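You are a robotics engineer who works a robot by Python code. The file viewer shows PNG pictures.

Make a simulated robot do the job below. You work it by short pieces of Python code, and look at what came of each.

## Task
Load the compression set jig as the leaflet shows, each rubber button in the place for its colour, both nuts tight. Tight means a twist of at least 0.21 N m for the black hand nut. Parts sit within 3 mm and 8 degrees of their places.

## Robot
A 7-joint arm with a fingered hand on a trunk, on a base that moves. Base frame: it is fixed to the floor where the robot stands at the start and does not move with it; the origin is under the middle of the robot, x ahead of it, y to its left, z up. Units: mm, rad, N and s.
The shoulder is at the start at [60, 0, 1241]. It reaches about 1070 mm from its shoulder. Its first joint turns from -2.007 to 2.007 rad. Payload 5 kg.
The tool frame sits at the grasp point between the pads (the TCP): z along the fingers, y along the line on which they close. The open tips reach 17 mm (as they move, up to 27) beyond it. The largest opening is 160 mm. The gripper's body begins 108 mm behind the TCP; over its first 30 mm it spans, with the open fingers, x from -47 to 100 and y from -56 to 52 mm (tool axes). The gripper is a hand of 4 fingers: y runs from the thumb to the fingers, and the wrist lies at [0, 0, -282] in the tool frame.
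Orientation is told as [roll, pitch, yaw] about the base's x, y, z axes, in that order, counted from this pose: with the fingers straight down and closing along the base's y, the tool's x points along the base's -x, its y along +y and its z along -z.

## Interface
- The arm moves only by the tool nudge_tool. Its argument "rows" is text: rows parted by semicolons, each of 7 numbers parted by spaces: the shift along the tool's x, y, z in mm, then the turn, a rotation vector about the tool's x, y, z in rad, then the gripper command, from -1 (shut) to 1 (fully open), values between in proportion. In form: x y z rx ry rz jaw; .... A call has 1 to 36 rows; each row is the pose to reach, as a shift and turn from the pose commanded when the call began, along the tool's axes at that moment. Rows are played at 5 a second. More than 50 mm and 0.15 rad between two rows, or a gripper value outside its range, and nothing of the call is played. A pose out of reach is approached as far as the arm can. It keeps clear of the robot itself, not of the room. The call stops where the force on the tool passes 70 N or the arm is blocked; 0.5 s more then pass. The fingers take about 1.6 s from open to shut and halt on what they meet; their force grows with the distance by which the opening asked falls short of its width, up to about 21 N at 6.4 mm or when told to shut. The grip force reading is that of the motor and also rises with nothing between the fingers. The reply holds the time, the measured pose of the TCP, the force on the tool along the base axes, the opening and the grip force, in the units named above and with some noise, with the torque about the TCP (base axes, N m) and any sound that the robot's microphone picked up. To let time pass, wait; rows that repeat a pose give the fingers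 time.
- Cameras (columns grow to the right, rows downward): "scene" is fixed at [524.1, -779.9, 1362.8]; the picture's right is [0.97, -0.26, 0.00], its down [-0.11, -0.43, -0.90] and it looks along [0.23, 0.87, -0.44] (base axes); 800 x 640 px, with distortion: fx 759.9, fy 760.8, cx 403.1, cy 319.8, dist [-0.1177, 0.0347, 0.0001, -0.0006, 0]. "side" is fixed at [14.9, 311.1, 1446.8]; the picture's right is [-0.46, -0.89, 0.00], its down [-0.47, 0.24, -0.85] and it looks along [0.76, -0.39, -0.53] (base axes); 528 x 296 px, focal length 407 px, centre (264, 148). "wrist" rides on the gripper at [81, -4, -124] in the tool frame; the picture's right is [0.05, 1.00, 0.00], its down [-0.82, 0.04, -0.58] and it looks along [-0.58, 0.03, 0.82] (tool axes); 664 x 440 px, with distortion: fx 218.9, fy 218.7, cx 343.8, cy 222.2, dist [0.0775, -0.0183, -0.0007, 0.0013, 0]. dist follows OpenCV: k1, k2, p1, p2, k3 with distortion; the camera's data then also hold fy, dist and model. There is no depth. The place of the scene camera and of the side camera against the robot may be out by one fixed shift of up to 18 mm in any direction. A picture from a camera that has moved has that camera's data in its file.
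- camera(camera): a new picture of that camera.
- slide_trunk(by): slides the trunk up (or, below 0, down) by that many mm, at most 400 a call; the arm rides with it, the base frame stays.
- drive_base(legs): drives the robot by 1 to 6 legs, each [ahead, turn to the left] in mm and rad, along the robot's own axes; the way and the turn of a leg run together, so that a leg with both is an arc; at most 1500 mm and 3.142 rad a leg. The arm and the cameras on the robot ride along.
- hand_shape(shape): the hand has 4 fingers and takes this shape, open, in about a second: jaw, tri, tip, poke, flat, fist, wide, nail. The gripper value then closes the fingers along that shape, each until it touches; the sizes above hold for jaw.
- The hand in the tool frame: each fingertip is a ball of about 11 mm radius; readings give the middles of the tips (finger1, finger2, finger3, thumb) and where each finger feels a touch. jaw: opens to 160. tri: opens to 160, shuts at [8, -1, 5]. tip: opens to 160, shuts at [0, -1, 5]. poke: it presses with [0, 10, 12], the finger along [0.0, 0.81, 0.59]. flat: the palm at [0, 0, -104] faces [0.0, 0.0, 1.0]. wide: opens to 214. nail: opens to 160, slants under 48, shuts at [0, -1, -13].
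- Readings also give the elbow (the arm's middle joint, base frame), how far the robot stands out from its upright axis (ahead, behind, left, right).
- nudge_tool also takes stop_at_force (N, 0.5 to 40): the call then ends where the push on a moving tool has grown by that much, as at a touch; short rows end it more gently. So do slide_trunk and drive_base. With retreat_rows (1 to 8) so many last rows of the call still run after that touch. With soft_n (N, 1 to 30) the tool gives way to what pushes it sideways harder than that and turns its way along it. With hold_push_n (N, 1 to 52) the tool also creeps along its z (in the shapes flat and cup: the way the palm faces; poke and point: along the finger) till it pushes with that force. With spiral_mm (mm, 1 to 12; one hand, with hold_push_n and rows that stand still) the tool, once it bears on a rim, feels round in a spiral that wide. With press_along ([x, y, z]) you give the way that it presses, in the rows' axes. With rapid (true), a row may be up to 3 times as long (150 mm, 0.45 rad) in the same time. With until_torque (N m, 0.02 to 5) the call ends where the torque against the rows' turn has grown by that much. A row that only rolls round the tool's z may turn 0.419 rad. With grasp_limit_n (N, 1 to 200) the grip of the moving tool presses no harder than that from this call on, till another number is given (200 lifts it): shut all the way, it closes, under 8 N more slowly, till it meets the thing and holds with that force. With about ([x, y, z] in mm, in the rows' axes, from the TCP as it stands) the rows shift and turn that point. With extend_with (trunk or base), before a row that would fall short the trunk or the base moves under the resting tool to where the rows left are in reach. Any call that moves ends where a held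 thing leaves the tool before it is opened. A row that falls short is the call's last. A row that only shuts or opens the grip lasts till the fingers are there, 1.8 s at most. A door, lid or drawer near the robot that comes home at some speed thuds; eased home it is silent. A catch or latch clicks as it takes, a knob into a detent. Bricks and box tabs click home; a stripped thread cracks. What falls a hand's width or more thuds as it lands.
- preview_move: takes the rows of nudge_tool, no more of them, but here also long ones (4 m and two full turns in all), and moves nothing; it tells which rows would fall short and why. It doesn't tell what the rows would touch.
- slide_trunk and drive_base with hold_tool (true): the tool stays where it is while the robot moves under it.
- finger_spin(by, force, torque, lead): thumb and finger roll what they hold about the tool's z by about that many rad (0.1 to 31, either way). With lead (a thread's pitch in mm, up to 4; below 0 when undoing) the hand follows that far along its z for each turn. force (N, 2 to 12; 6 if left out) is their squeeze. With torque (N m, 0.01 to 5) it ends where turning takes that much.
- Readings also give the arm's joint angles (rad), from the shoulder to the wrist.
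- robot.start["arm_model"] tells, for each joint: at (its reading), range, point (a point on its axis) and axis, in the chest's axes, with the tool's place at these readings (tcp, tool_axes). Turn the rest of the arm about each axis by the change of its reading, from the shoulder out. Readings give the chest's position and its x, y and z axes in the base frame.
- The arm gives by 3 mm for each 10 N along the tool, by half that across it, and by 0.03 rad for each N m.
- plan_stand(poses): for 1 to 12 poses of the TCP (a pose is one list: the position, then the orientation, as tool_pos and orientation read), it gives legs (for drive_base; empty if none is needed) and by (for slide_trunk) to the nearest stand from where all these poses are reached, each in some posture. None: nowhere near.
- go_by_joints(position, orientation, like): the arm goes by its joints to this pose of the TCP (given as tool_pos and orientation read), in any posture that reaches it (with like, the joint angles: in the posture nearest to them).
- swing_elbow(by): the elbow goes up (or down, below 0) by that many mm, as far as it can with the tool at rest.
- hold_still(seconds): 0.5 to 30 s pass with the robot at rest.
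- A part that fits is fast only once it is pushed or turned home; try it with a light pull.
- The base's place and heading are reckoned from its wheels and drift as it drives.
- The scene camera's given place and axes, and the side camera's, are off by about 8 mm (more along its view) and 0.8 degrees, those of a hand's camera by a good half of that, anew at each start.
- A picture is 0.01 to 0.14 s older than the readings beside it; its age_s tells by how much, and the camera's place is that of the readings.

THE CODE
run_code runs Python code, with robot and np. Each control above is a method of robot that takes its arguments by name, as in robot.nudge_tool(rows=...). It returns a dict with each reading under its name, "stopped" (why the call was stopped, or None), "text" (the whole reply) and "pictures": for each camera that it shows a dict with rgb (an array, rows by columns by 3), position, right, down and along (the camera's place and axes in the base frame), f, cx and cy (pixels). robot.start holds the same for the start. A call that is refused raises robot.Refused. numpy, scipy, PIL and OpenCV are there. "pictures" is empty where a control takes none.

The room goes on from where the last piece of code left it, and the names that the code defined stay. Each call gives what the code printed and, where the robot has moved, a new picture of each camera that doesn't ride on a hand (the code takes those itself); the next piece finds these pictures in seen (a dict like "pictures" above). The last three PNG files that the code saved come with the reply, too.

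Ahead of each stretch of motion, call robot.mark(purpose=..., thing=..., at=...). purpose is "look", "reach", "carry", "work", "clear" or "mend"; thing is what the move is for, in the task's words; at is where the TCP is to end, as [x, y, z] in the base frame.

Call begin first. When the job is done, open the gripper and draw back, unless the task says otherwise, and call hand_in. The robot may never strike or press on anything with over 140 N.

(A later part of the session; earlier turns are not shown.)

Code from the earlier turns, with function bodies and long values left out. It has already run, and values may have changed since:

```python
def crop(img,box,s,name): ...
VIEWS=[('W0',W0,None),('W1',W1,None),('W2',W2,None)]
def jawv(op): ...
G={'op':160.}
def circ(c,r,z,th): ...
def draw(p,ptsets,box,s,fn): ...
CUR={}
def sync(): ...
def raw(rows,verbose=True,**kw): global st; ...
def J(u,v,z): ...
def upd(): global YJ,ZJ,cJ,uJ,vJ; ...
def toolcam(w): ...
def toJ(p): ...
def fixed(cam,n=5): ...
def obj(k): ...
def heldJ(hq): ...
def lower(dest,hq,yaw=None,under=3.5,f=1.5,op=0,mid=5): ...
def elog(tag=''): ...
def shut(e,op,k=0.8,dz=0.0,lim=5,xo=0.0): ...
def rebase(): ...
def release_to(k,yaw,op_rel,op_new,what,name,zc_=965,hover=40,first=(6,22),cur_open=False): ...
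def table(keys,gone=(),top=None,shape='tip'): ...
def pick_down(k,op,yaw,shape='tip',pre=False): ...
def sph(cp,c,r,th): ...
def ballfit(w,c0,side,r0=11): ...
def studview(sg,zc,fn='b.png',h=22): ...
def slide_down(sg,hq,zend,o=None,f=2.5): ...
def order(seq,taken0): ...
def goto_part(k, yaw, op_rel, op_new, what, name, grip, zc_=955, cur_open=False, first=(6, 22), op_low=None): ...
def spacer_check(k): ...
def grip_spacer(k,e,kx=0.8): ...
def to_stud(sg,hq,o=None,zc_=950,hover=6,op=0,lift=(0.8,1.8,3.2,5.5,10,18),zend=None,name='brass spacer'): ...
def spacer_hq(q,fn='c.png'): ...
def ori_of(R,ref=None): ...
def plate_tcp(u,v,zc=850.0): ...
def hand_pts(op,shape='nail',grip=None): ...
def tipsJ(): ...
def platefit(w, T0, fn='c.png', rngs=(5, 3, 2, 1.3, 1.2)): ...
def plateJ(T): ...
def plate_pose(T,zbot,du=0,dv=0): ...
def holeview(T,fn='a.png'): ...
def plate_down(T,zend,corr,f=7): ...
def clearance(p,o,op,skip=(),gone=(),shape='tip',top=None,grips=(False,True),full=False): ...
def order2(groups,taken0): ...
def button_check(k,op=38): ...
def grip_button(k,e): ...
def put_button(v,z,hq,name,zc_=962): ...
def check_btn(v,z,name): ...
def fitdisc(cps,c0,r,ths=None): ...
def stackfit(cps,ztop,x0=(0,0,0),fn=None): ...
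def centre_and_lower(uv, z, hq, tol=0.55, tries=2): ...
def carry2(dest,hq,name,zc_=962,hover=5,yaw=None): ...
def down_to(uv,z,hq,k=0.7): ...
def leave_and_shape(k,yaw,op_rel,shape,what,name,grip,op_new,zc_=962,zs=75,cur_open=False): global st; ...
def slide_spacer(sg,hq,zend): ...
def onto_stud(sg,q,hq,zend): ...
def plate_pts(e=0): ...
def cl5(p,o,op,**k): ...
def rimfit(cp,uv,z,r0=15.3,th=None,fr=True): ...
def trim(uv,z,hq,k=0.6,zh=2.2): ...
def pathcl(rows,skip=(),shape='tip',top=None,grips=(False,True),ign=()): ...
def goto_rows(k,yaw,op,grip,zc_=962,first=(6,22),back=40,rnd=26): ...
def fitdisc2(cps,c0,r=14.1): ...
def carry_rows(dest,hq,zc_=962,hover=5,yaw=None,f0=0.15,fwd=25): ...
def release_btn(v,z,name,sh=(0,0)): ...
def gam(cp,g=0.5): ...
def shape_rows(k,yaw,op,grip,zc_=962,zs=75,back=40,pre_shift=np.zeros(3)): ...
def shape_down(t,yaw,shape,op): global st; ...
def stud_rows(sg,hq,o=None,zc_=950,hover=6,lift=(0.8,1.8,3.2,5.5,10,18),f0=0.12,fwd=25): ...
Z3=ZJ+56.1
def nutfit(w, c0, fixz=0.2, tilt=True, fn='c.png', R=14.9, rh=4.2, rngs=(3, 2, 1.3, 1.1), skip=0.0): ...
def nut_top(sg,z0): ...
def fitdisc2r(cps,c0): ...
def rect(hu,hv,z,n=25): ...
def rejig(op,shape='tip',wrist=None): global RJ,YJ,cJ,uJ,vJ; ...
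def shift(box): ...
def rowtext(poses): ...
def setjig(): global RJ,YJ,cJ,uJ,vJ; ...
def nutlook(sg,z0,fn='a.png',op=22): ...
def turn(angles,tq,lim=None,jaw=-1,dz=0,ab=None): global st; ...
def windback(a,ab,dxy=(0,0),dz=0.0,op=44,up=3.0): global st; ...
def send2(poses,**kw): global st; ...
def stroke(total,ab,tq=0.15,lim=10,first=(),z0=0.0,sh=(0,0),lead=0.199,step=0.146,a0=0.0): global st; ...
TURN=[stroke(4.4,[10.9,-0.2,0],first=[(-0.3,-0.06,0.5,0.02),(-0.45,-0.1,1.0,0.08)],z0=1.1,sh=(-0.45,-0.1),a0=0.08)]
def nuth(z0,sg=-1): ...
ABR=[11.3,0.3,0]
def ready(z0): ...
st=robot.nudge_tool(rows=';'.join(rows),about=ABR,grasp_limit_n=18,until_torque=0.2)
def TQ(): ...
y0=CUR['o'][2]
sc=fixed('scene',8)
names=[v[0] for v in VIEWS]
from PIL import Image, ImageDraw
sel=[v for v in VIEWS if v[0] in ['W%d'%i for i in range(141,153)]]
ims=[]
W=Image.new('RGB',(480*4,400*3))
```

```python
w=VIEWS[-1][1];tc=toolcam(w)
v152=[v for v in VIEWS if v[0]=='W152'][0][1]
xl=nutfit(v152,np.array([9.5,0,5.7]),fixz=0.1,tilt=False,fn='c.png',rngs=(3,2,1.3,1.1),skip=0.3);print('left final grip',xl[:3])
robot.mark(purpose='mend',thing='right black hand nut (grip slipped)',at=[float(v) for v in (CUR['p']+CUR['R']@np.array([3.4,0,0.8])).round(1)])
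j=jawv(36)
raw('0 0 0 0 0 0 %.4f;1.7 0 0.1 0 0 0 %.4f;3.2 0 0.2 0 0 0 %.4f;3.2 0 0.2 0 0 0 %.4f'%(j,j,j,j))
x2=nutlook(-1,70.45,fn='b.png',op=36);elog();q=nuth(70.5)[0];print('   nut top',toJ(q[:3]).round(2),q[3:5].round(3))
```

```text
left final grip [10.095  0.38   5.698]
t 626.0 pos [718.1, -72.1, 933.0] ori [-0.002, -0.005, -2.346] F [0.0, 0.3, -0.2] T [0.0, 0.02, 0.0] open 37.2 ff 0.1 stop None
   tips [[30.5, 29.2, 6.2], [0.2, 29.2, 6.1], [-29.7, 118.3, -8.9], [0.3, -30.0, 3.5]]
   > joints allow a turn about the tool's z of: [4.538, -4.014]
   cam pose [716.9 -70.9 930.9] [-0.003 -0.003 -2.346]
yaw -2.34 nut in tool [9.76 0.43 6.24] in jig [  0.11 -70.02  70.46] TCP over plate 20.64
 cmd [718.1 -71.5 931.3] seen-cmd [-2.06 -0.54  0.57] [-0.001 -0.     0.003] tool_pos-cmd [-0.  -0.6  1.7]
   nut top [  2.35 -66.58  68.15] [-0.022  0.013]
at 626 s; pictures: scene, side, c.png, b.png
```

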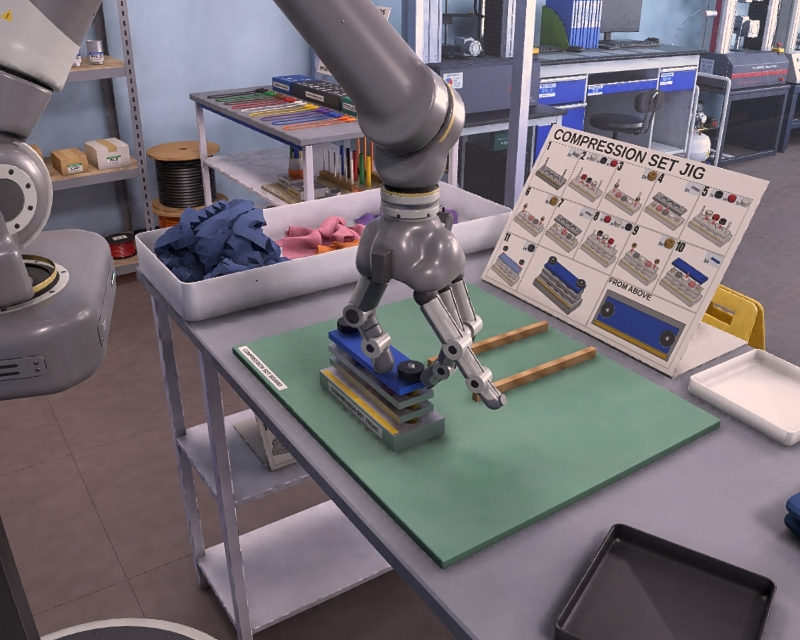

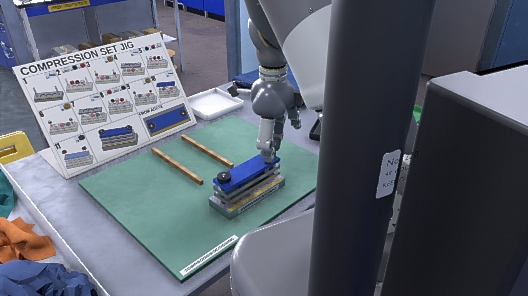

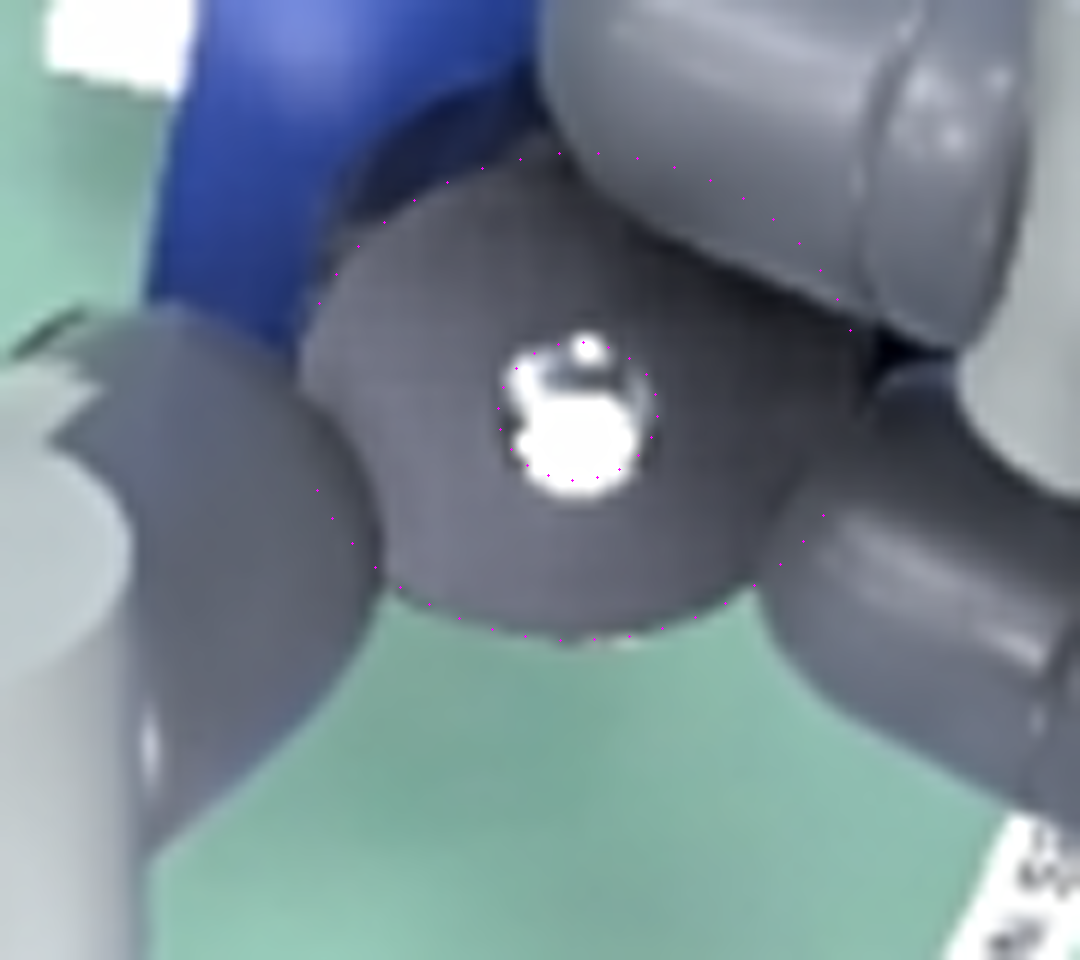

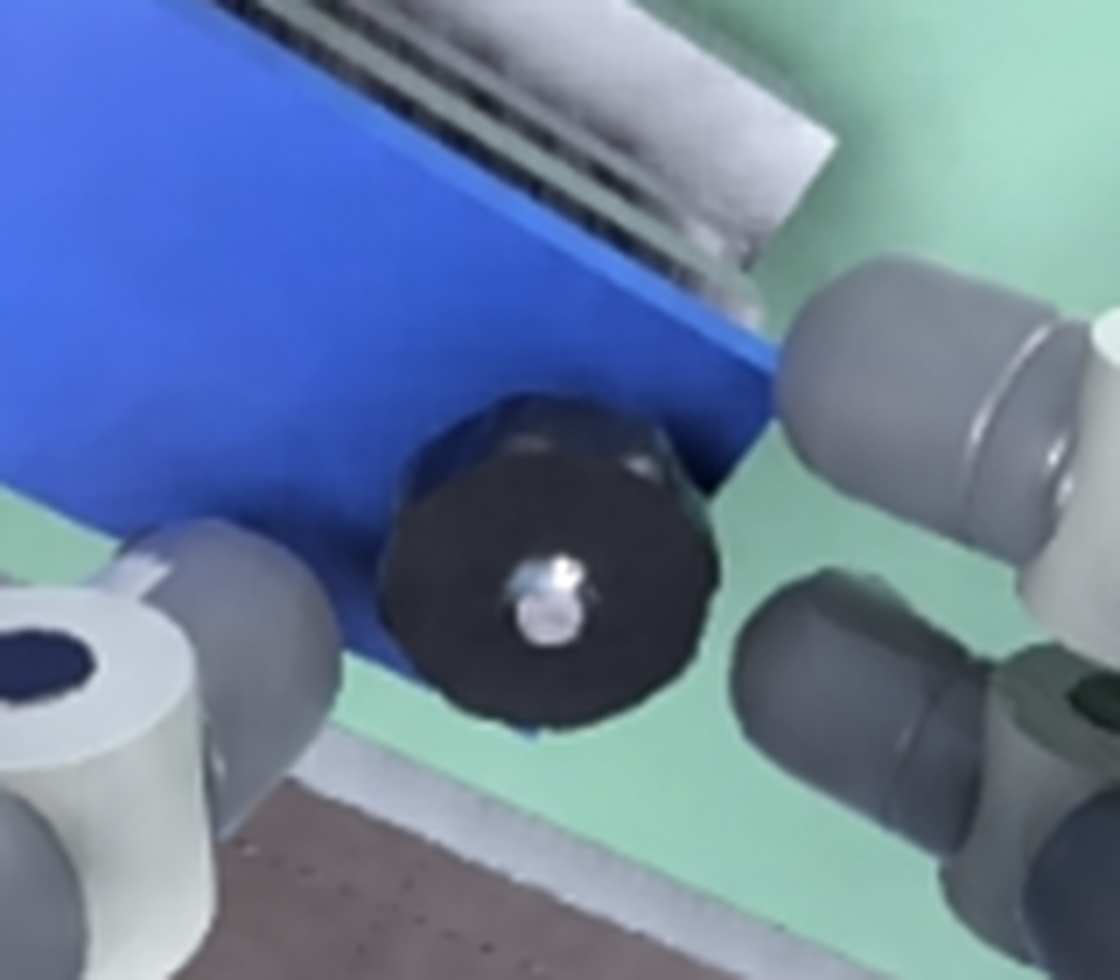

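```python
robot.mark(purpose='work',thing='right black hand nut',at=[float(v) for v in CUR['p'].round(1)])
ABR=[9.2,0.3,0];y0=CUR['o'][2]
rows=['0 0 0.3 0 0 0 -1','0 0 0.4 0 0 0 -1','0 0 0.4 0 0 0.005 -1']+['0 0 0.4 0 0 %.3f -1'%a for a in (0.02,0.04,0.06,0.08,0.10,0.12,0.12,0.12)]
st=robot.nudge_tool(rows=';'.join(rows),about=ABR,grasp_limit_n=21,until_torque=0.36)
CUR['yt']=y0-0.1;G['op']=0;sync();TURN.append(y0-CUR['o'][2])
print(st['text']);print('turned',TURN[-1],'Tz',TQ())
x2=nutlook(-1,70.45,fn='b.png')
```

```text
time_s: 629.1
tool_pos: [718.2, -70.3, 932.4]
orientation: [-0.003, -0.004, -2.466]
ft_force: [-4.1, 1.2, 0.7]
mean force: [-3.62, 1.63, -0.1]
torque: [0.01, -0.06, 0.09]
opening: 15.7
finger_force: 21.3
shape: tri
fingertips: [[30.7, -2.9, 0.9], [0.0, 23.8, 6.0], [-29.5, 97.1, 4.2], [-0.3, -21.6, 3.5]]
touch: [[24.1, -3.6, 5.3], [1.9, 17.0, 5.5], -, [3.8, -12.5, 3.8]]
joint angles: [-0.667, 0.525, -0.97, 2.164, 0.394, 0.901, -0.059]
elbow: [479.3, 104.8, 1470.2]
joints allow a turn about the tool's z of: [4.538, -4.189]
trunk travel left (down, up): [-760.0, 230.0]
robot x, y, heading: [231.6, -0.0, 0.0]
stands out: [571.0, 302.0, 345.0, 345.0]
chest position: [232.5, 1.6, 1150.2]
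chest axes: [[1.0, 0.0026, 0.0001], [-0.0026, 1.0, -0.0002], [-0.0001, 0.0002, 1.0]]
turned 0.12260694280475049 Tz 0.0585669136769252
yaw -2.47 nut in tool [9.21 1.83 6.99] in jig [ -0.7  -70.68  70.47] TCP over plate 21.42
at 629 s; pictures: scene, side, b.png
```

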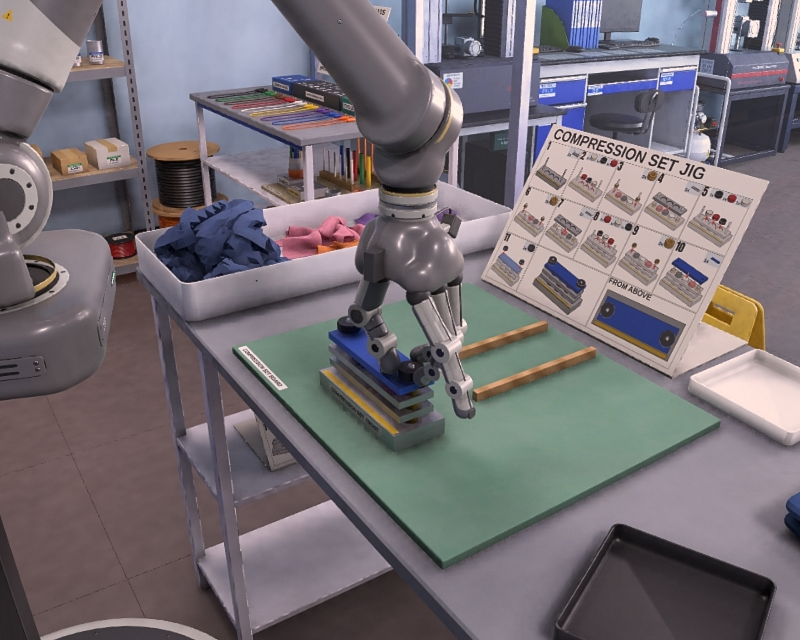

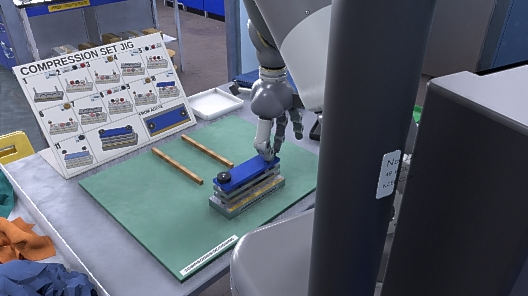

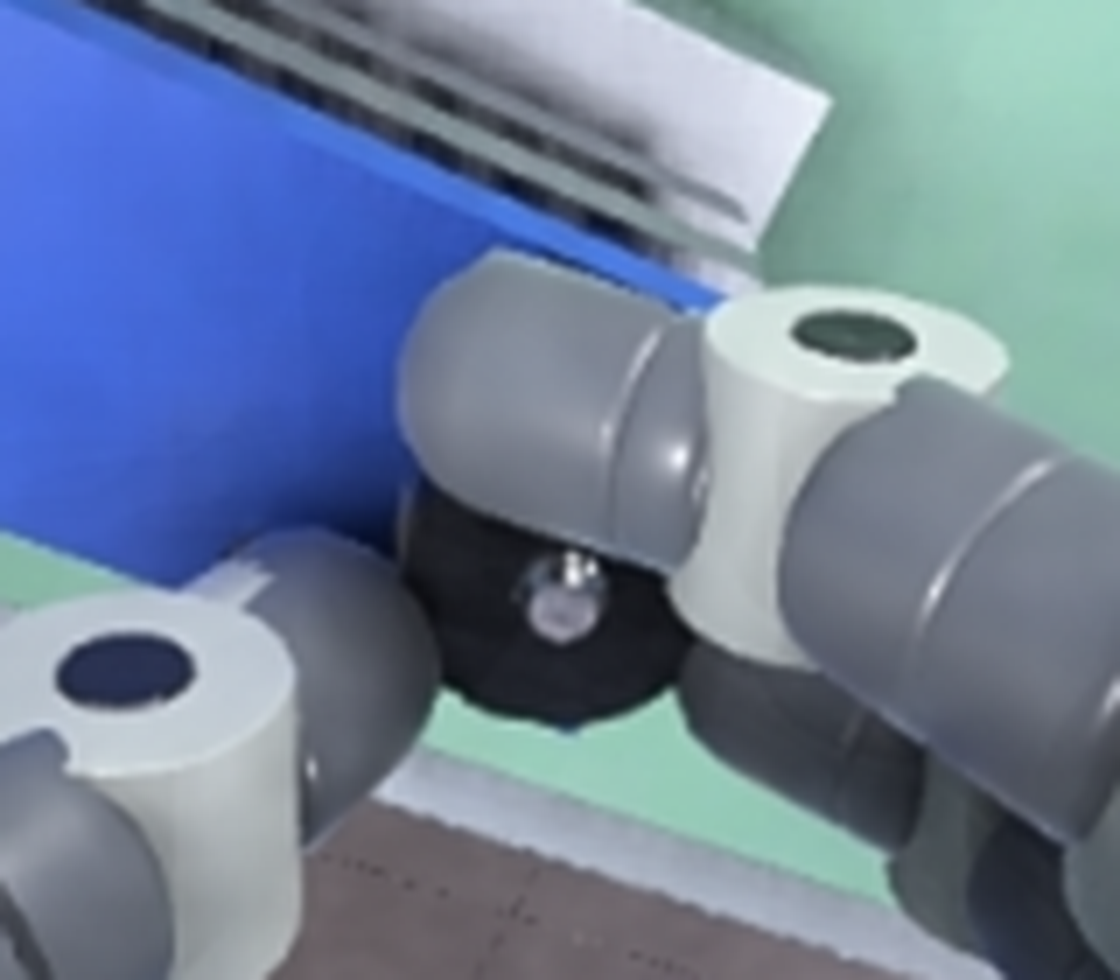

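```python
robot.mark(purpose='mend',thing='right black hand nut (grip slipped)',at=[float(v) for v in J(0.1,-69.9,Z3+18).round(1)])
a=-1.10-CUR['o'][2];print(a)
windback(a,[9.7,0.4,0],dxy=(9.7,1.2),dz=-1.5,op=48,up=3)
x2=nutlook(-1,70.45,fn='b.png',op=48);elog();print(CUR['o'],st['fingertips'])
sc=fixed('scene',8);crop(sc['rgb'],(340,310,480,420),7,'c.png')
```

```text
1.3653678832293124
t 633.6 None [-0.2, 0.7, -0.7] None [471.1, 51.6, 1493.2]
yaw -1.10 nut in tool [ 0.1  -2.58  6.15] in jig [  0.31 -71.31  70.48] TCP over plate 20.52
 cmd [726.5 -64.6 932.2] seen-cmd [-0.33 -0.78 -0.5 ] [-0.004 -0.002 -0.001] tool_pos-cmd [ 0.9 -0.1 -0.9]
[-0.004 -0.004 -1.104] [[30.0, 34.9, 5.9], [0.4, 35.3, 6.0], [-30.4, 124.9, -15.4], [-0.4, -37.1, 3.9]]
at 634 s; pictures: scene, side, b.png, c.png
```

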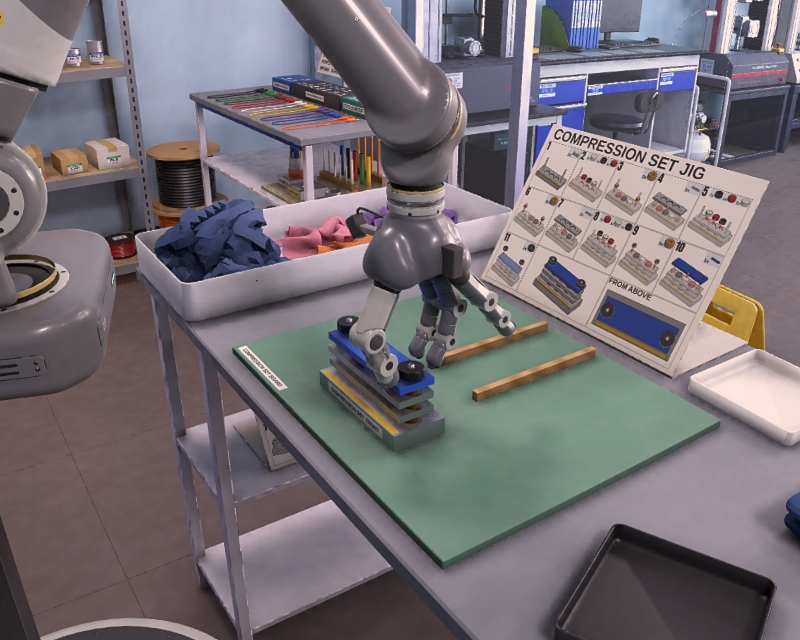

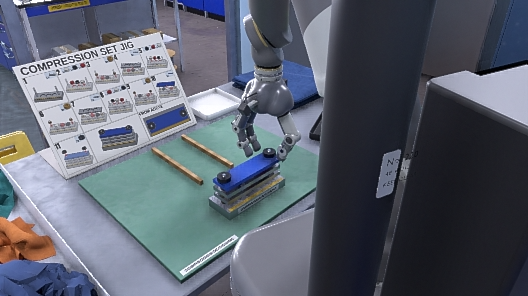

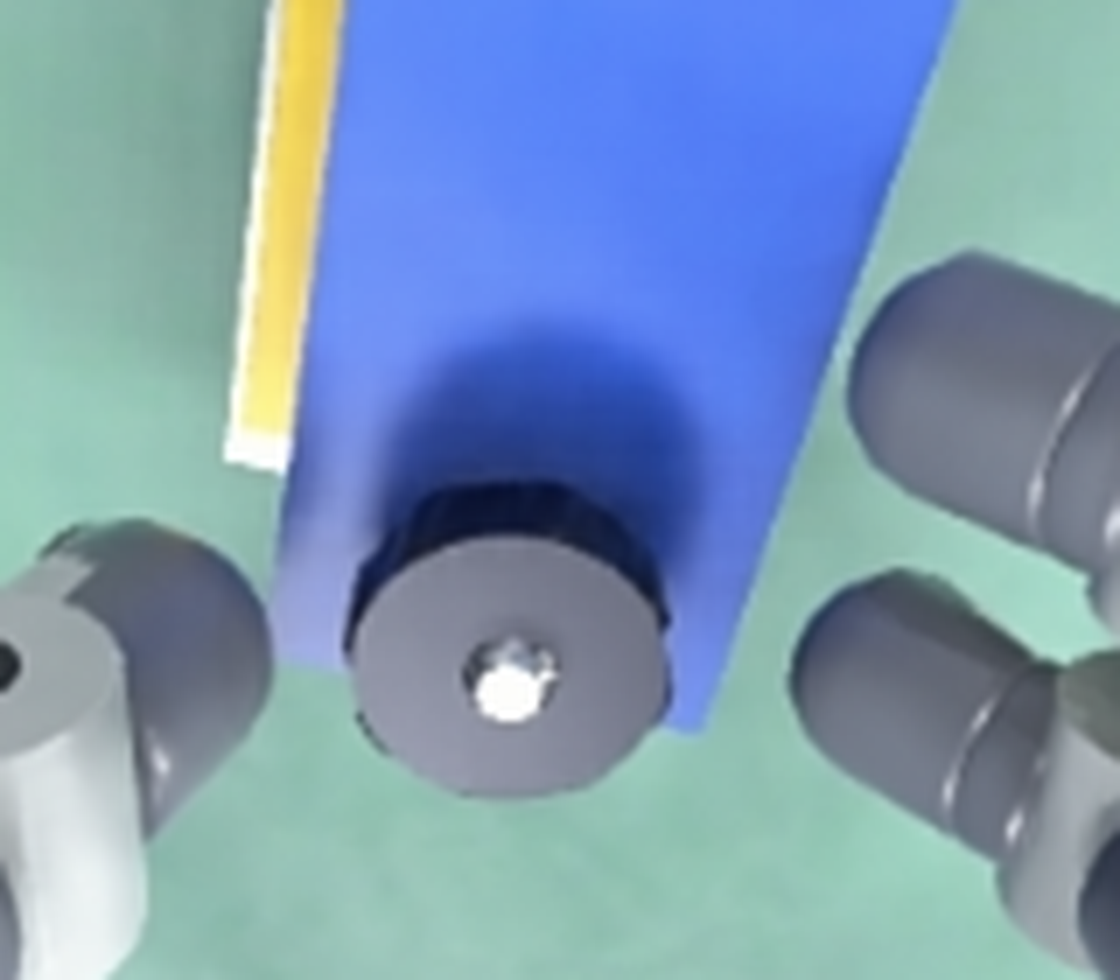

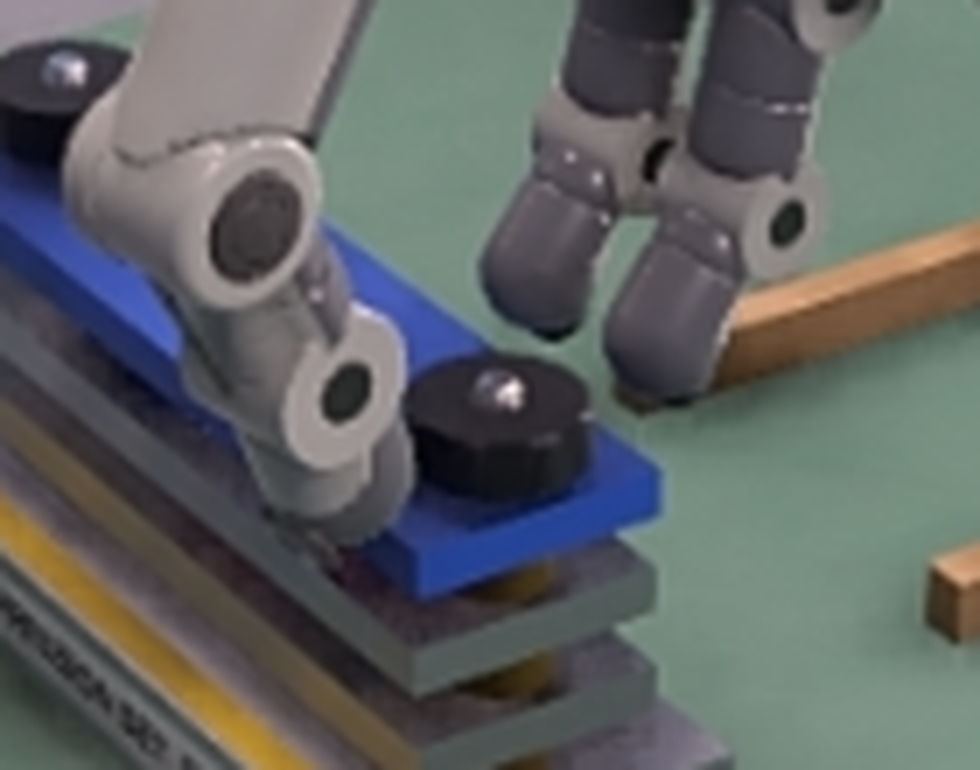

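```python
print(x2)
sc=fixed('scene',12)
def balls(p,R,tips,r=11):
    out=[]
    for t in tips:
        c=p+R@np.array(t);d=c-sc['position'];d/=np.linalg.norm(d);a=np.cross(d,[0,0,1]);a/=np.linalg.norm(a);b=np.cross(d,a)
        th=np.linspace(0,6.283,60);out.append(c+r*(np.outer(np.cos(th),a)+np.outer(np.sin(th),b)))
    return out
tips=[st['fingertips'][i] for i in (0,1,3)]
nutc=circ(J(0.1,-69.9,0)[:2],15.05,ZJ+70.45,np.linspace(0,6.283,48))
draw(sc,balls(CUR['p'],CUR['R'],tips)+[nutc],(370,330,460,400),12,'c.png')
```

```text
[ 0.1   -2.583  6.151  0.     0.    15.185  4.209]
at 634 s; pictures: c.png
```

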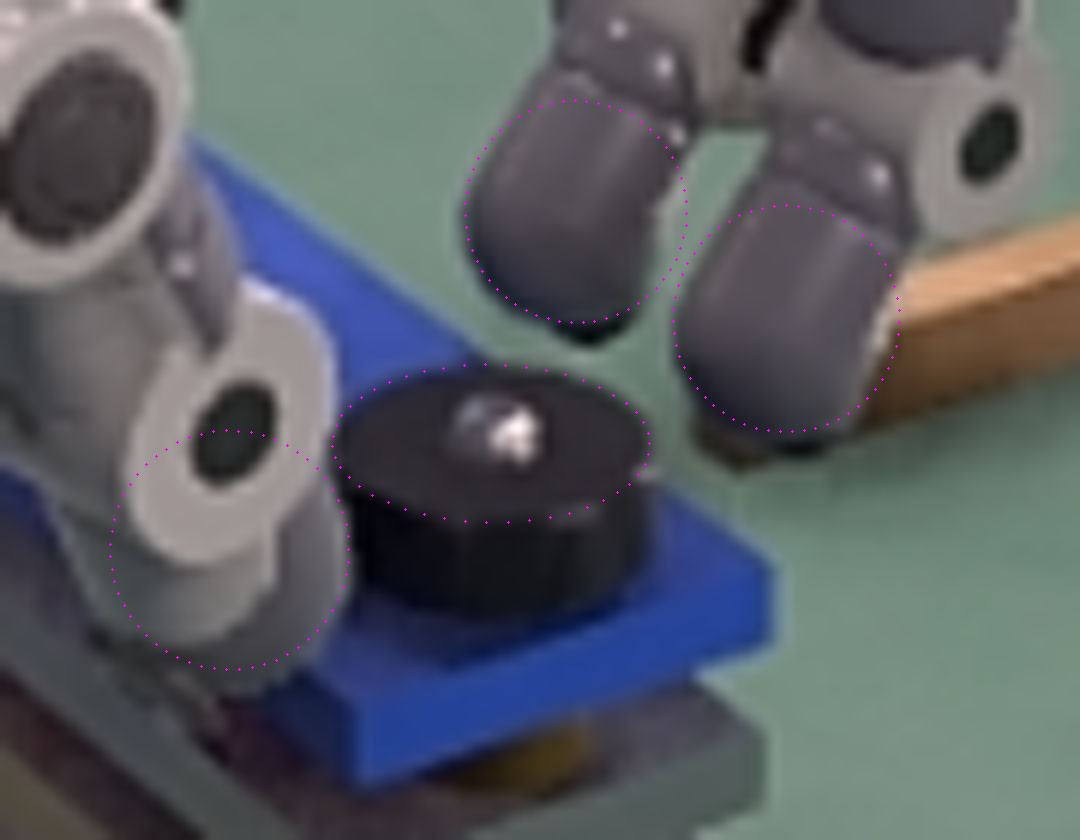

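```python
robot.mark(purpose='work',thing='right black hand nut',at=[float(v) for v in (CUR['p']+CUR['R']@np.array([0.4,-1.6,1.8])).round(1)])
r=robot.hand_shape(shape='tip');print(r['stopped'],r['ft_force'],r['fingertips'])
j=jawv(40)
raw('0.2 -0.8 0.9 0 0 0 %.4f;0.4 -1.6 1.8 0 0 0 %.4f;0.4 -1.6 1.8 0 0 0 %.4f'%(jawv(120),jawv(85),j),stop_at_force=4)
x2=nutlook(-1,70.45,fn='b.png',op=40);print(x2)
sc=fixed('scene',12);tips=[st['fingertips'][i] for i in (1,3)]
draw(sc,balls(CUR['p'],CUR['R'],tips)+[nutc],(370,330,460,400),12,'c.png')
```

```text
None [0.2, -0.5, 0.7] [[29.3, 116.4, -7.9], [0.0, 90.3, 5.9], [-30.4, 124.9, -15.4], [0.1, -88.4, 5.5]]
t 637.4 pos [725.0, -64.6, 930.3] ori [-0.003, -0.003, -1.104] F [0.5, -0.1, 0.1] T [-0.02, -0.02, -0.01] open 41.1 ff 0.1 stop None
   tips [[29.7, 120.0, -11.3], [-0.8, 29.4, 6.3], [-29.9, 121.2, -11.9], [0.2, -33.7, 4.4]]
   > joints allow a turn about the tool's z of: [5.76, -2.793]
   cam pose [724.3 -65.8 929. ] [-0.004 -0.002 -1.105]
yaw -1.10 nut in tool [-0.43 -0.69  4.86] in jig [  0.32 -71.59  70.48] TCP over plate 19.24
[-0.427 -0.693  4.859  0.     0.    15.213  4.447]
at 637 s; pictures: scene, side, b.png, c.png
```

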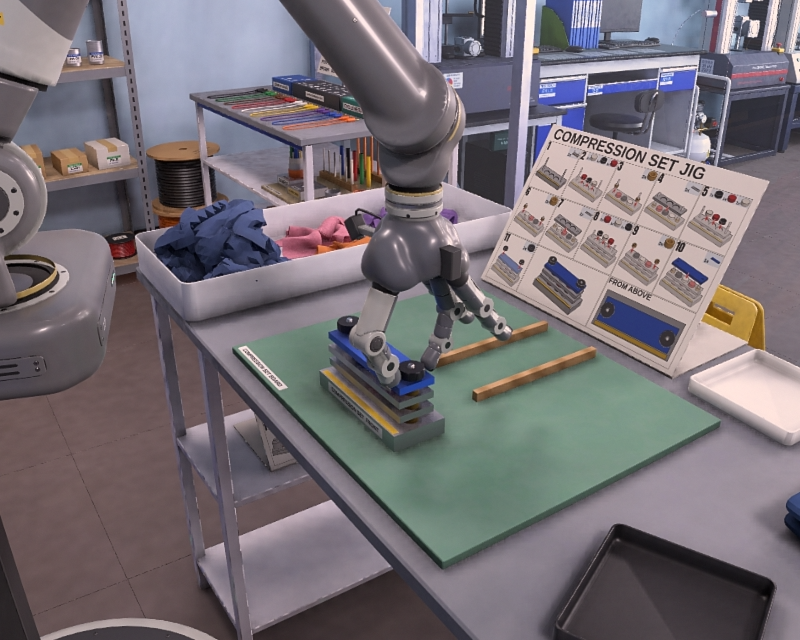

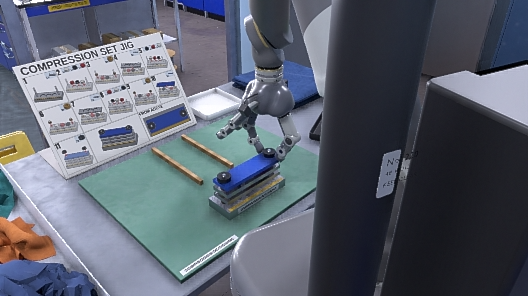

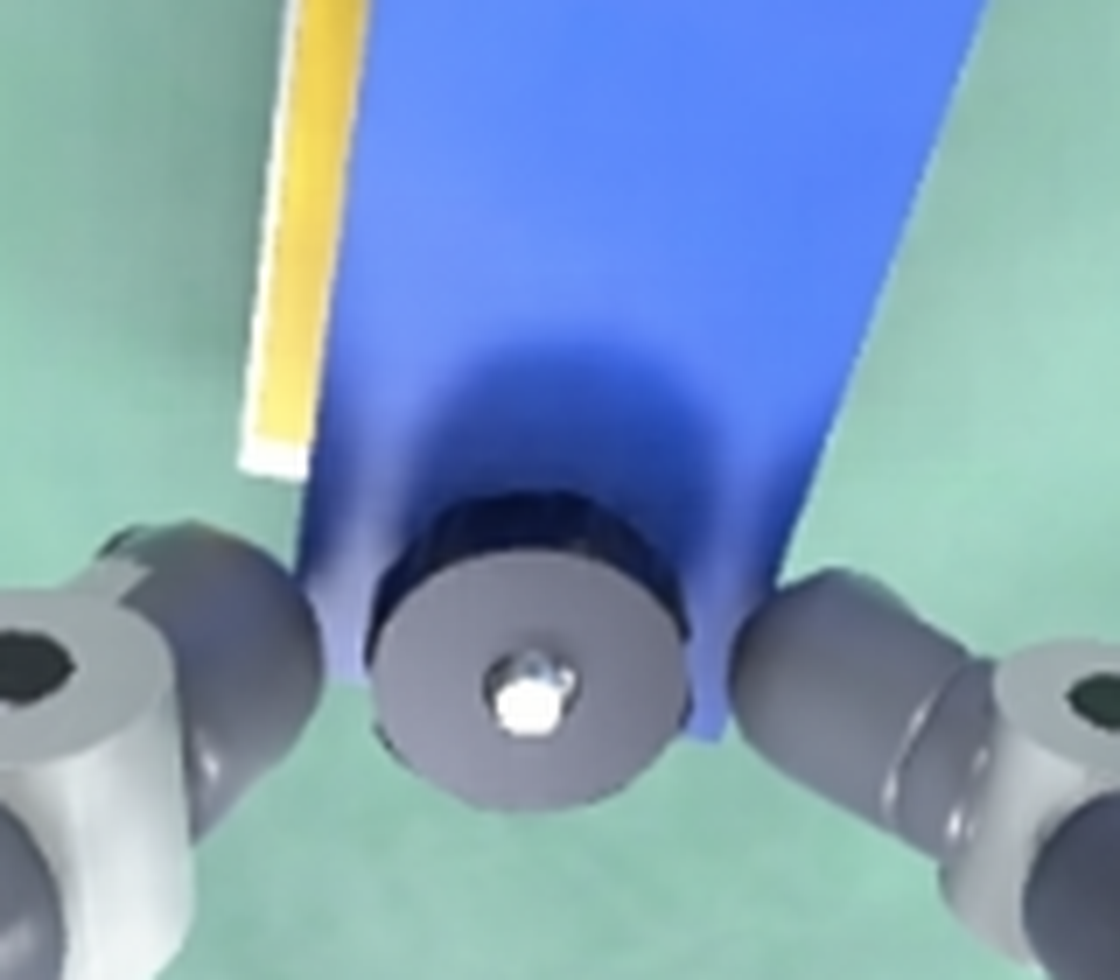

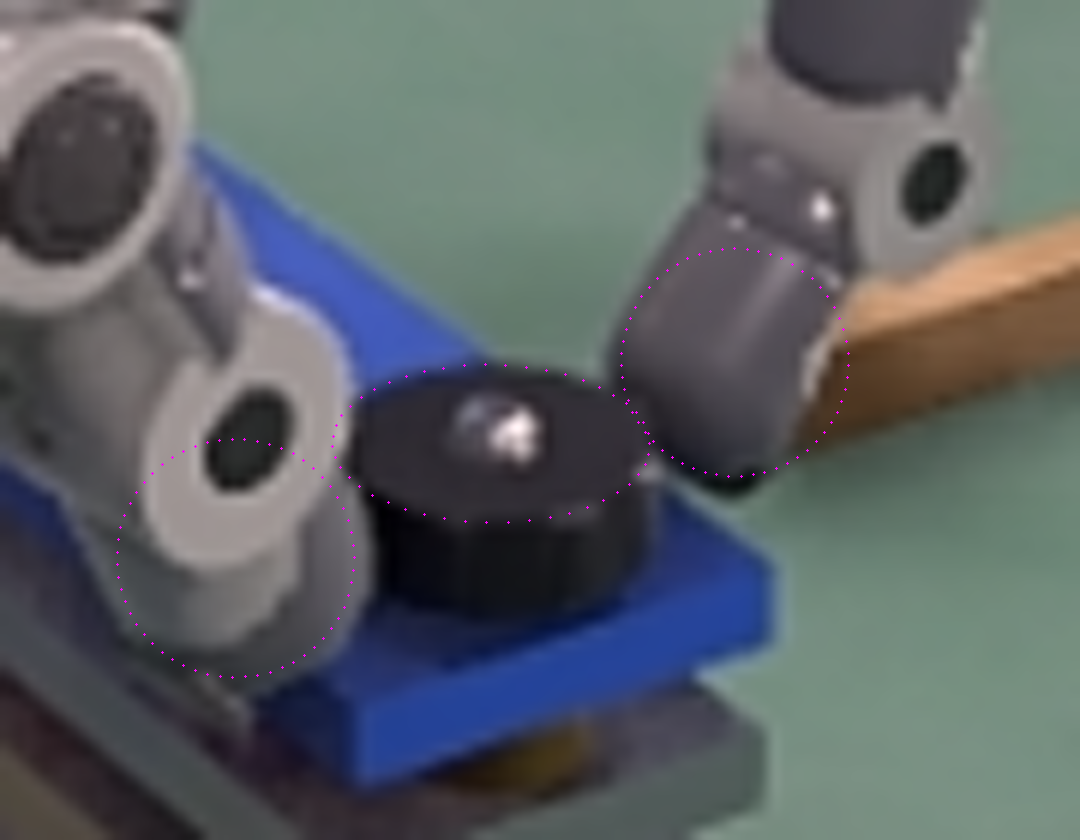

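```python
ABR=[0,-0.8,0];y0=CUR['o'][2]
rows=['-0.4 0 0.7 0 0 0 %.4f'%jawv(36),'-0.4 0 0.7 0 0 0 -1','-0.4 0 0.7 0 0 0 -1','-0.4 0 0.7 0 0 0.005 -1']+['-0.4 0 0.7 0 0 %.3f -1'%a for a in (0.02,0.04,0.06,0.08,0.10,0.12,0.12,0.12)]
st=robot.nudge_tool(rows=';'.join(rows),about=ABR,grasp_limit_n=21,until_torque=0.38)
CUR['yt']=y0-0.1;G['op']=0;sync();TURN.append(y0-CUR['o'][2])
print(st['text']);print('turned',TURN[-1],'Tz',TQ())
x2=nutlook(-1,70.45,fn='b.png',op=29);print(x2)
sc=fixed('scene',12);tips=[st['fingertips'][i] for i in (1,3)]
draw(sc,balls(CUR['p'],CUR['R'],tips)+[nutc],(370,330,460,400),12,'c.png')
```

```text
time_s: 641.6
tool_pos: [724.5, -65.9, 931.6]
orientation: [-0.004, 0.005, -1.219]
ft_force: [-3.1, -1.4, 0.6]
mean force: [-3.92, -2.23, 1.8]
torque: [-0.02, 0.0, 0.06]
opening: 21.2
finger_force: 21.0
shape: tip
fingertips: [[29.6, 95.4, 3.9], [-0.6, 19.0, 4.9], [-30.0, 105.2, -0.2], [0.4, -19.2, 3.9]]
touch: [-, [-0.1, 15.6, 4.8], -, [0.2, -13.8, 3.6]]
joint angles: [-0.4, 0.417, -0.634, 2.143, 0.173, 0.813, -1.054]
elbow: [470.2, 49.7, 1494.3]
joints allow a turn about the tool's z of: [5.76, -2.967]
trunk travel left (down, up): [-760.0, 230.0]
robot x, y, heading: [231.6, -0.0, 0.0]
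stands out: [618.0, 302.0, 345.0, 345.0]
chest position: [232.3, 1.3, 1150.4]
chest axes: [[1.0, 0.0027, 0.0003], [-0.0027, 1.0, 0.0001], [-0.0003, -0.0001, 1.0]]
turned 0.11724929464967992 Tz 0.05979592757687322
yaw -1.22 nut in tool [-0.06  0.7   6.7 ] in jig [  0.38 -70.75  70.46] TCP over plate 21.07
[-0.058  0.704  6.702 -0.    -0.    15.245  4.018]
at 642 s; pictures: scene, side, b.png, c.png
```

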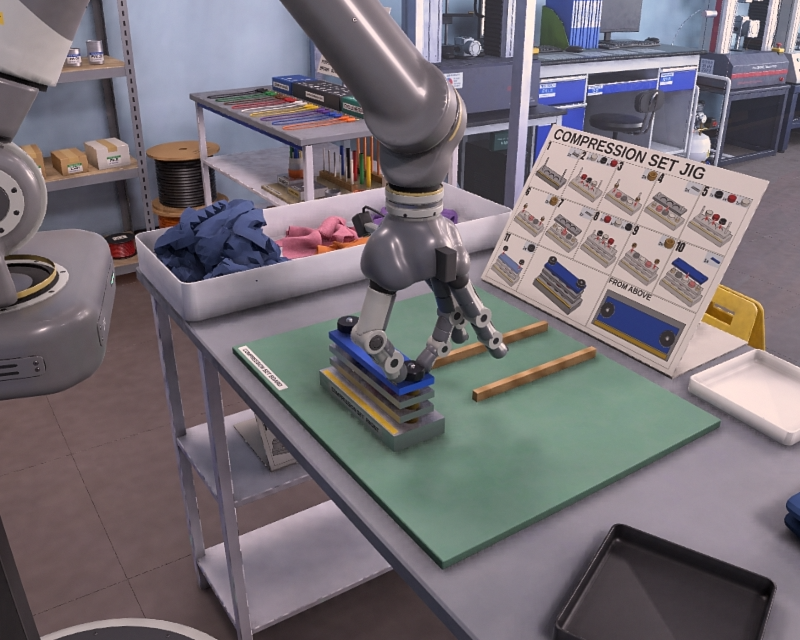

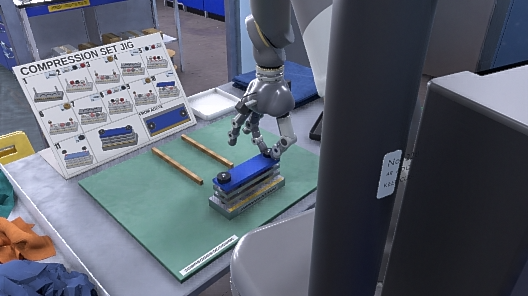

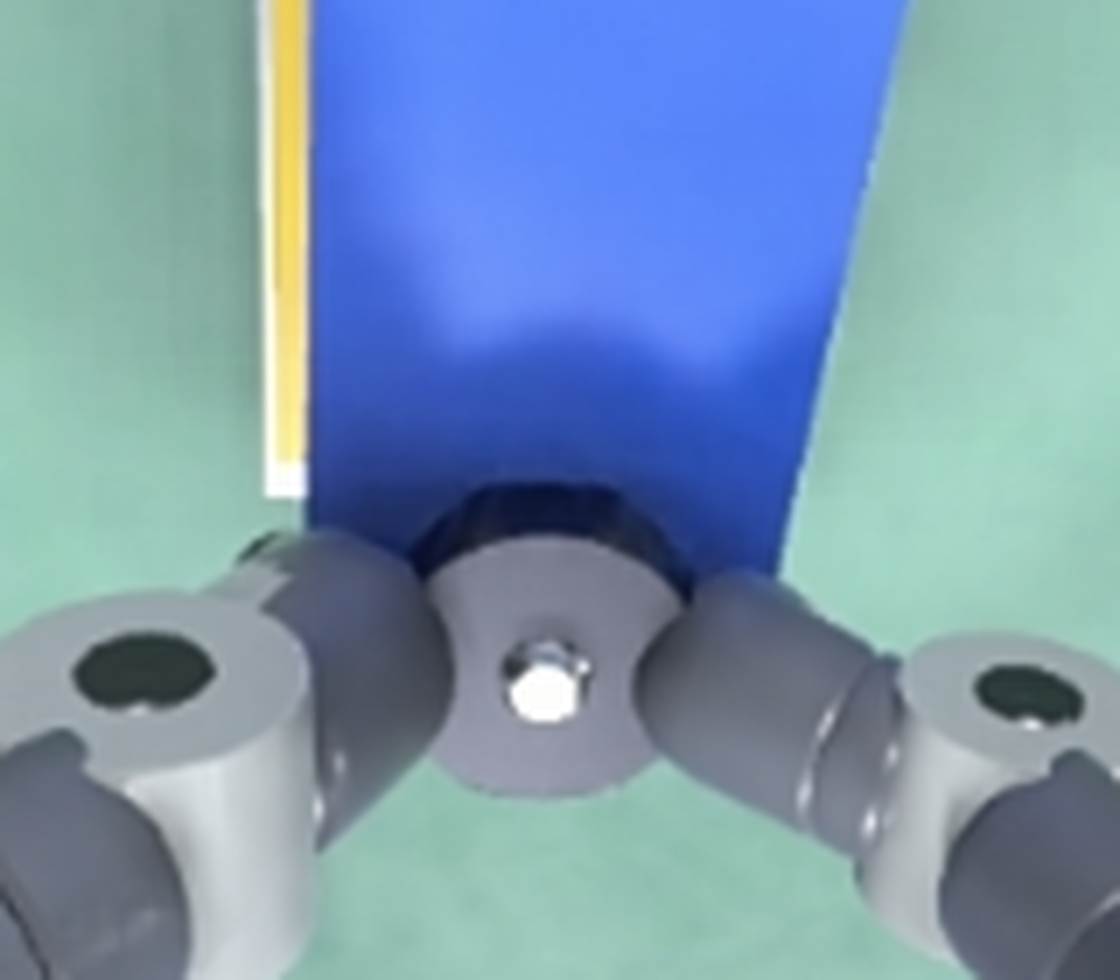

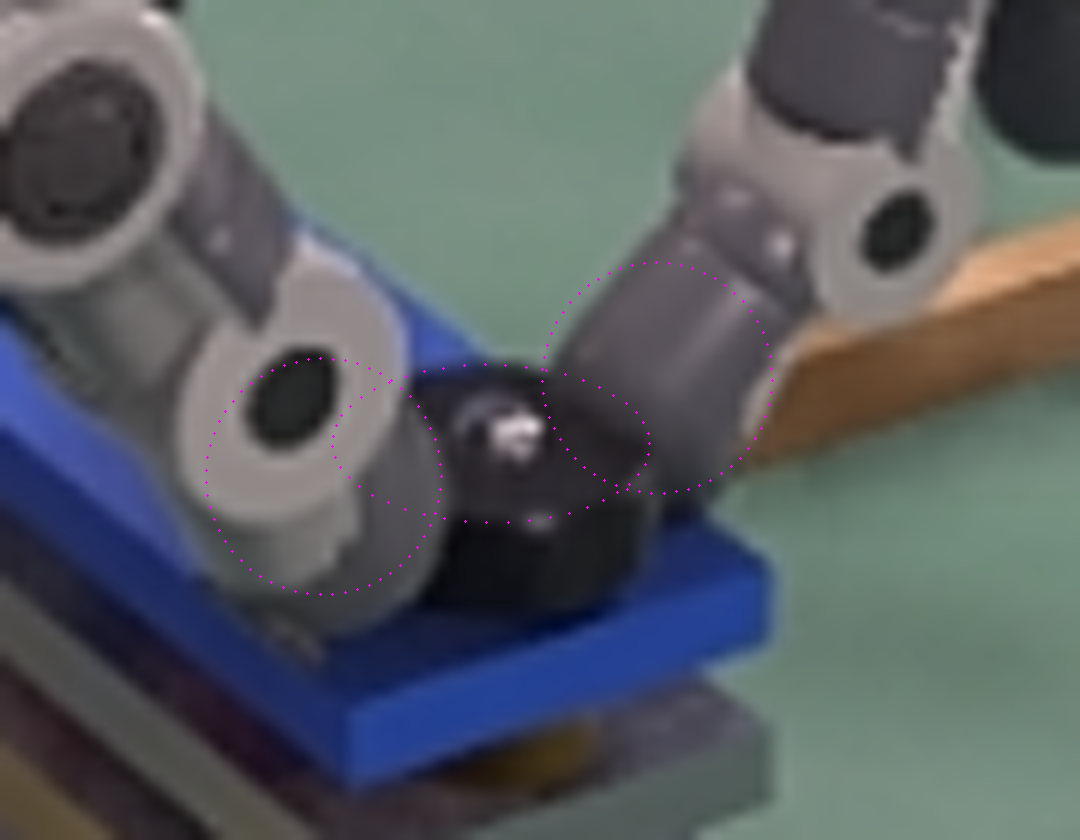

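```python
y0=CUR['o'][2];ABR=[0,-0.3,0]
rows=['0 -0.3 -0.5 0 0 0.02 -1']+['0 -0.5 -0.8 0 0 %.3f -1'%a for a in 0.05+0.03*np.arange(0,14)]
st=robot.nudge_tool(rows=';'.join(rows),about=ABR,grasp_limit_n=21,until_torque=0.25)
CUR['yt']=y0-0.2;G['op']=0;sync();TURN.append(y0-CUR['o'][2])
print(st['text']);print('turned',TURN[-1],'Tz',TQ())
x2=nutlook(-1,70.45,fn='b.png',op=29);print(x2)
sc=fixed('scene',12);tips=[st['fingertips'][i] for i in (1,3)]
draw(sc,balls(CUR['p'],CUR['R'],tips)+[nutc],(370,330,460,400),12,'c.png')
```

```text
time_s: 643.1
tool_pos: [724.1, -66.1, 931.7]
orientation: [-0.009, 0.002, -1.292]
ft_force: [-1.5, -0.6, -0.6]
torque: [-0.01, 0.01, 0.24]
opening: 20.9
finger_force: 20.3
shape: tip
fingertips: [[29.6, 95.4, 3.9], [0.4, 19.1, 5.4], [-30.0, 105.2, -0.2], [0.4, -19.2, 3.9]]
touch: [-, [0.6, 16.1, 5.3], -, [1.6, -13.8, 3.4]]
joint angles: [-0.412, 0.419, -0.651, 2.143, 0.178, 0.819, -0.991]
elbow: [472.0, 56.6, 1489.5]
joints allow a turn about the tool's z of: [5.585, -2.967]
trunk travel left (down, up): [-760.0, 230.0]
robot x, y, heading: [231.6, -0.0, 0.0]
stands out: [618.0, 302.0, 345.0, 345.0]
chest position: [232.6, 1.4, 1150.4]
chest axes: [[1.0, 0.0028, 0.0], [-0.0028, 1.0, 0.0], [0.0, 0.0, 1.0]]
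stopped in row 4: the torque grew by the amount asked; the commanded pose is now the measured one
turned 0.07131487925672397 Tz 0.23995058861732774
yaw -1.29 nut in tool [0.53 1.02 5.98] in jig [  0.26 -70.68  70.47] TCP over plate 20.36
[ 0.533  1.025  5.984 -0.    -0.    15.189  4.196]
at 643 s; pictures: scene, side, b.png, c.png
```

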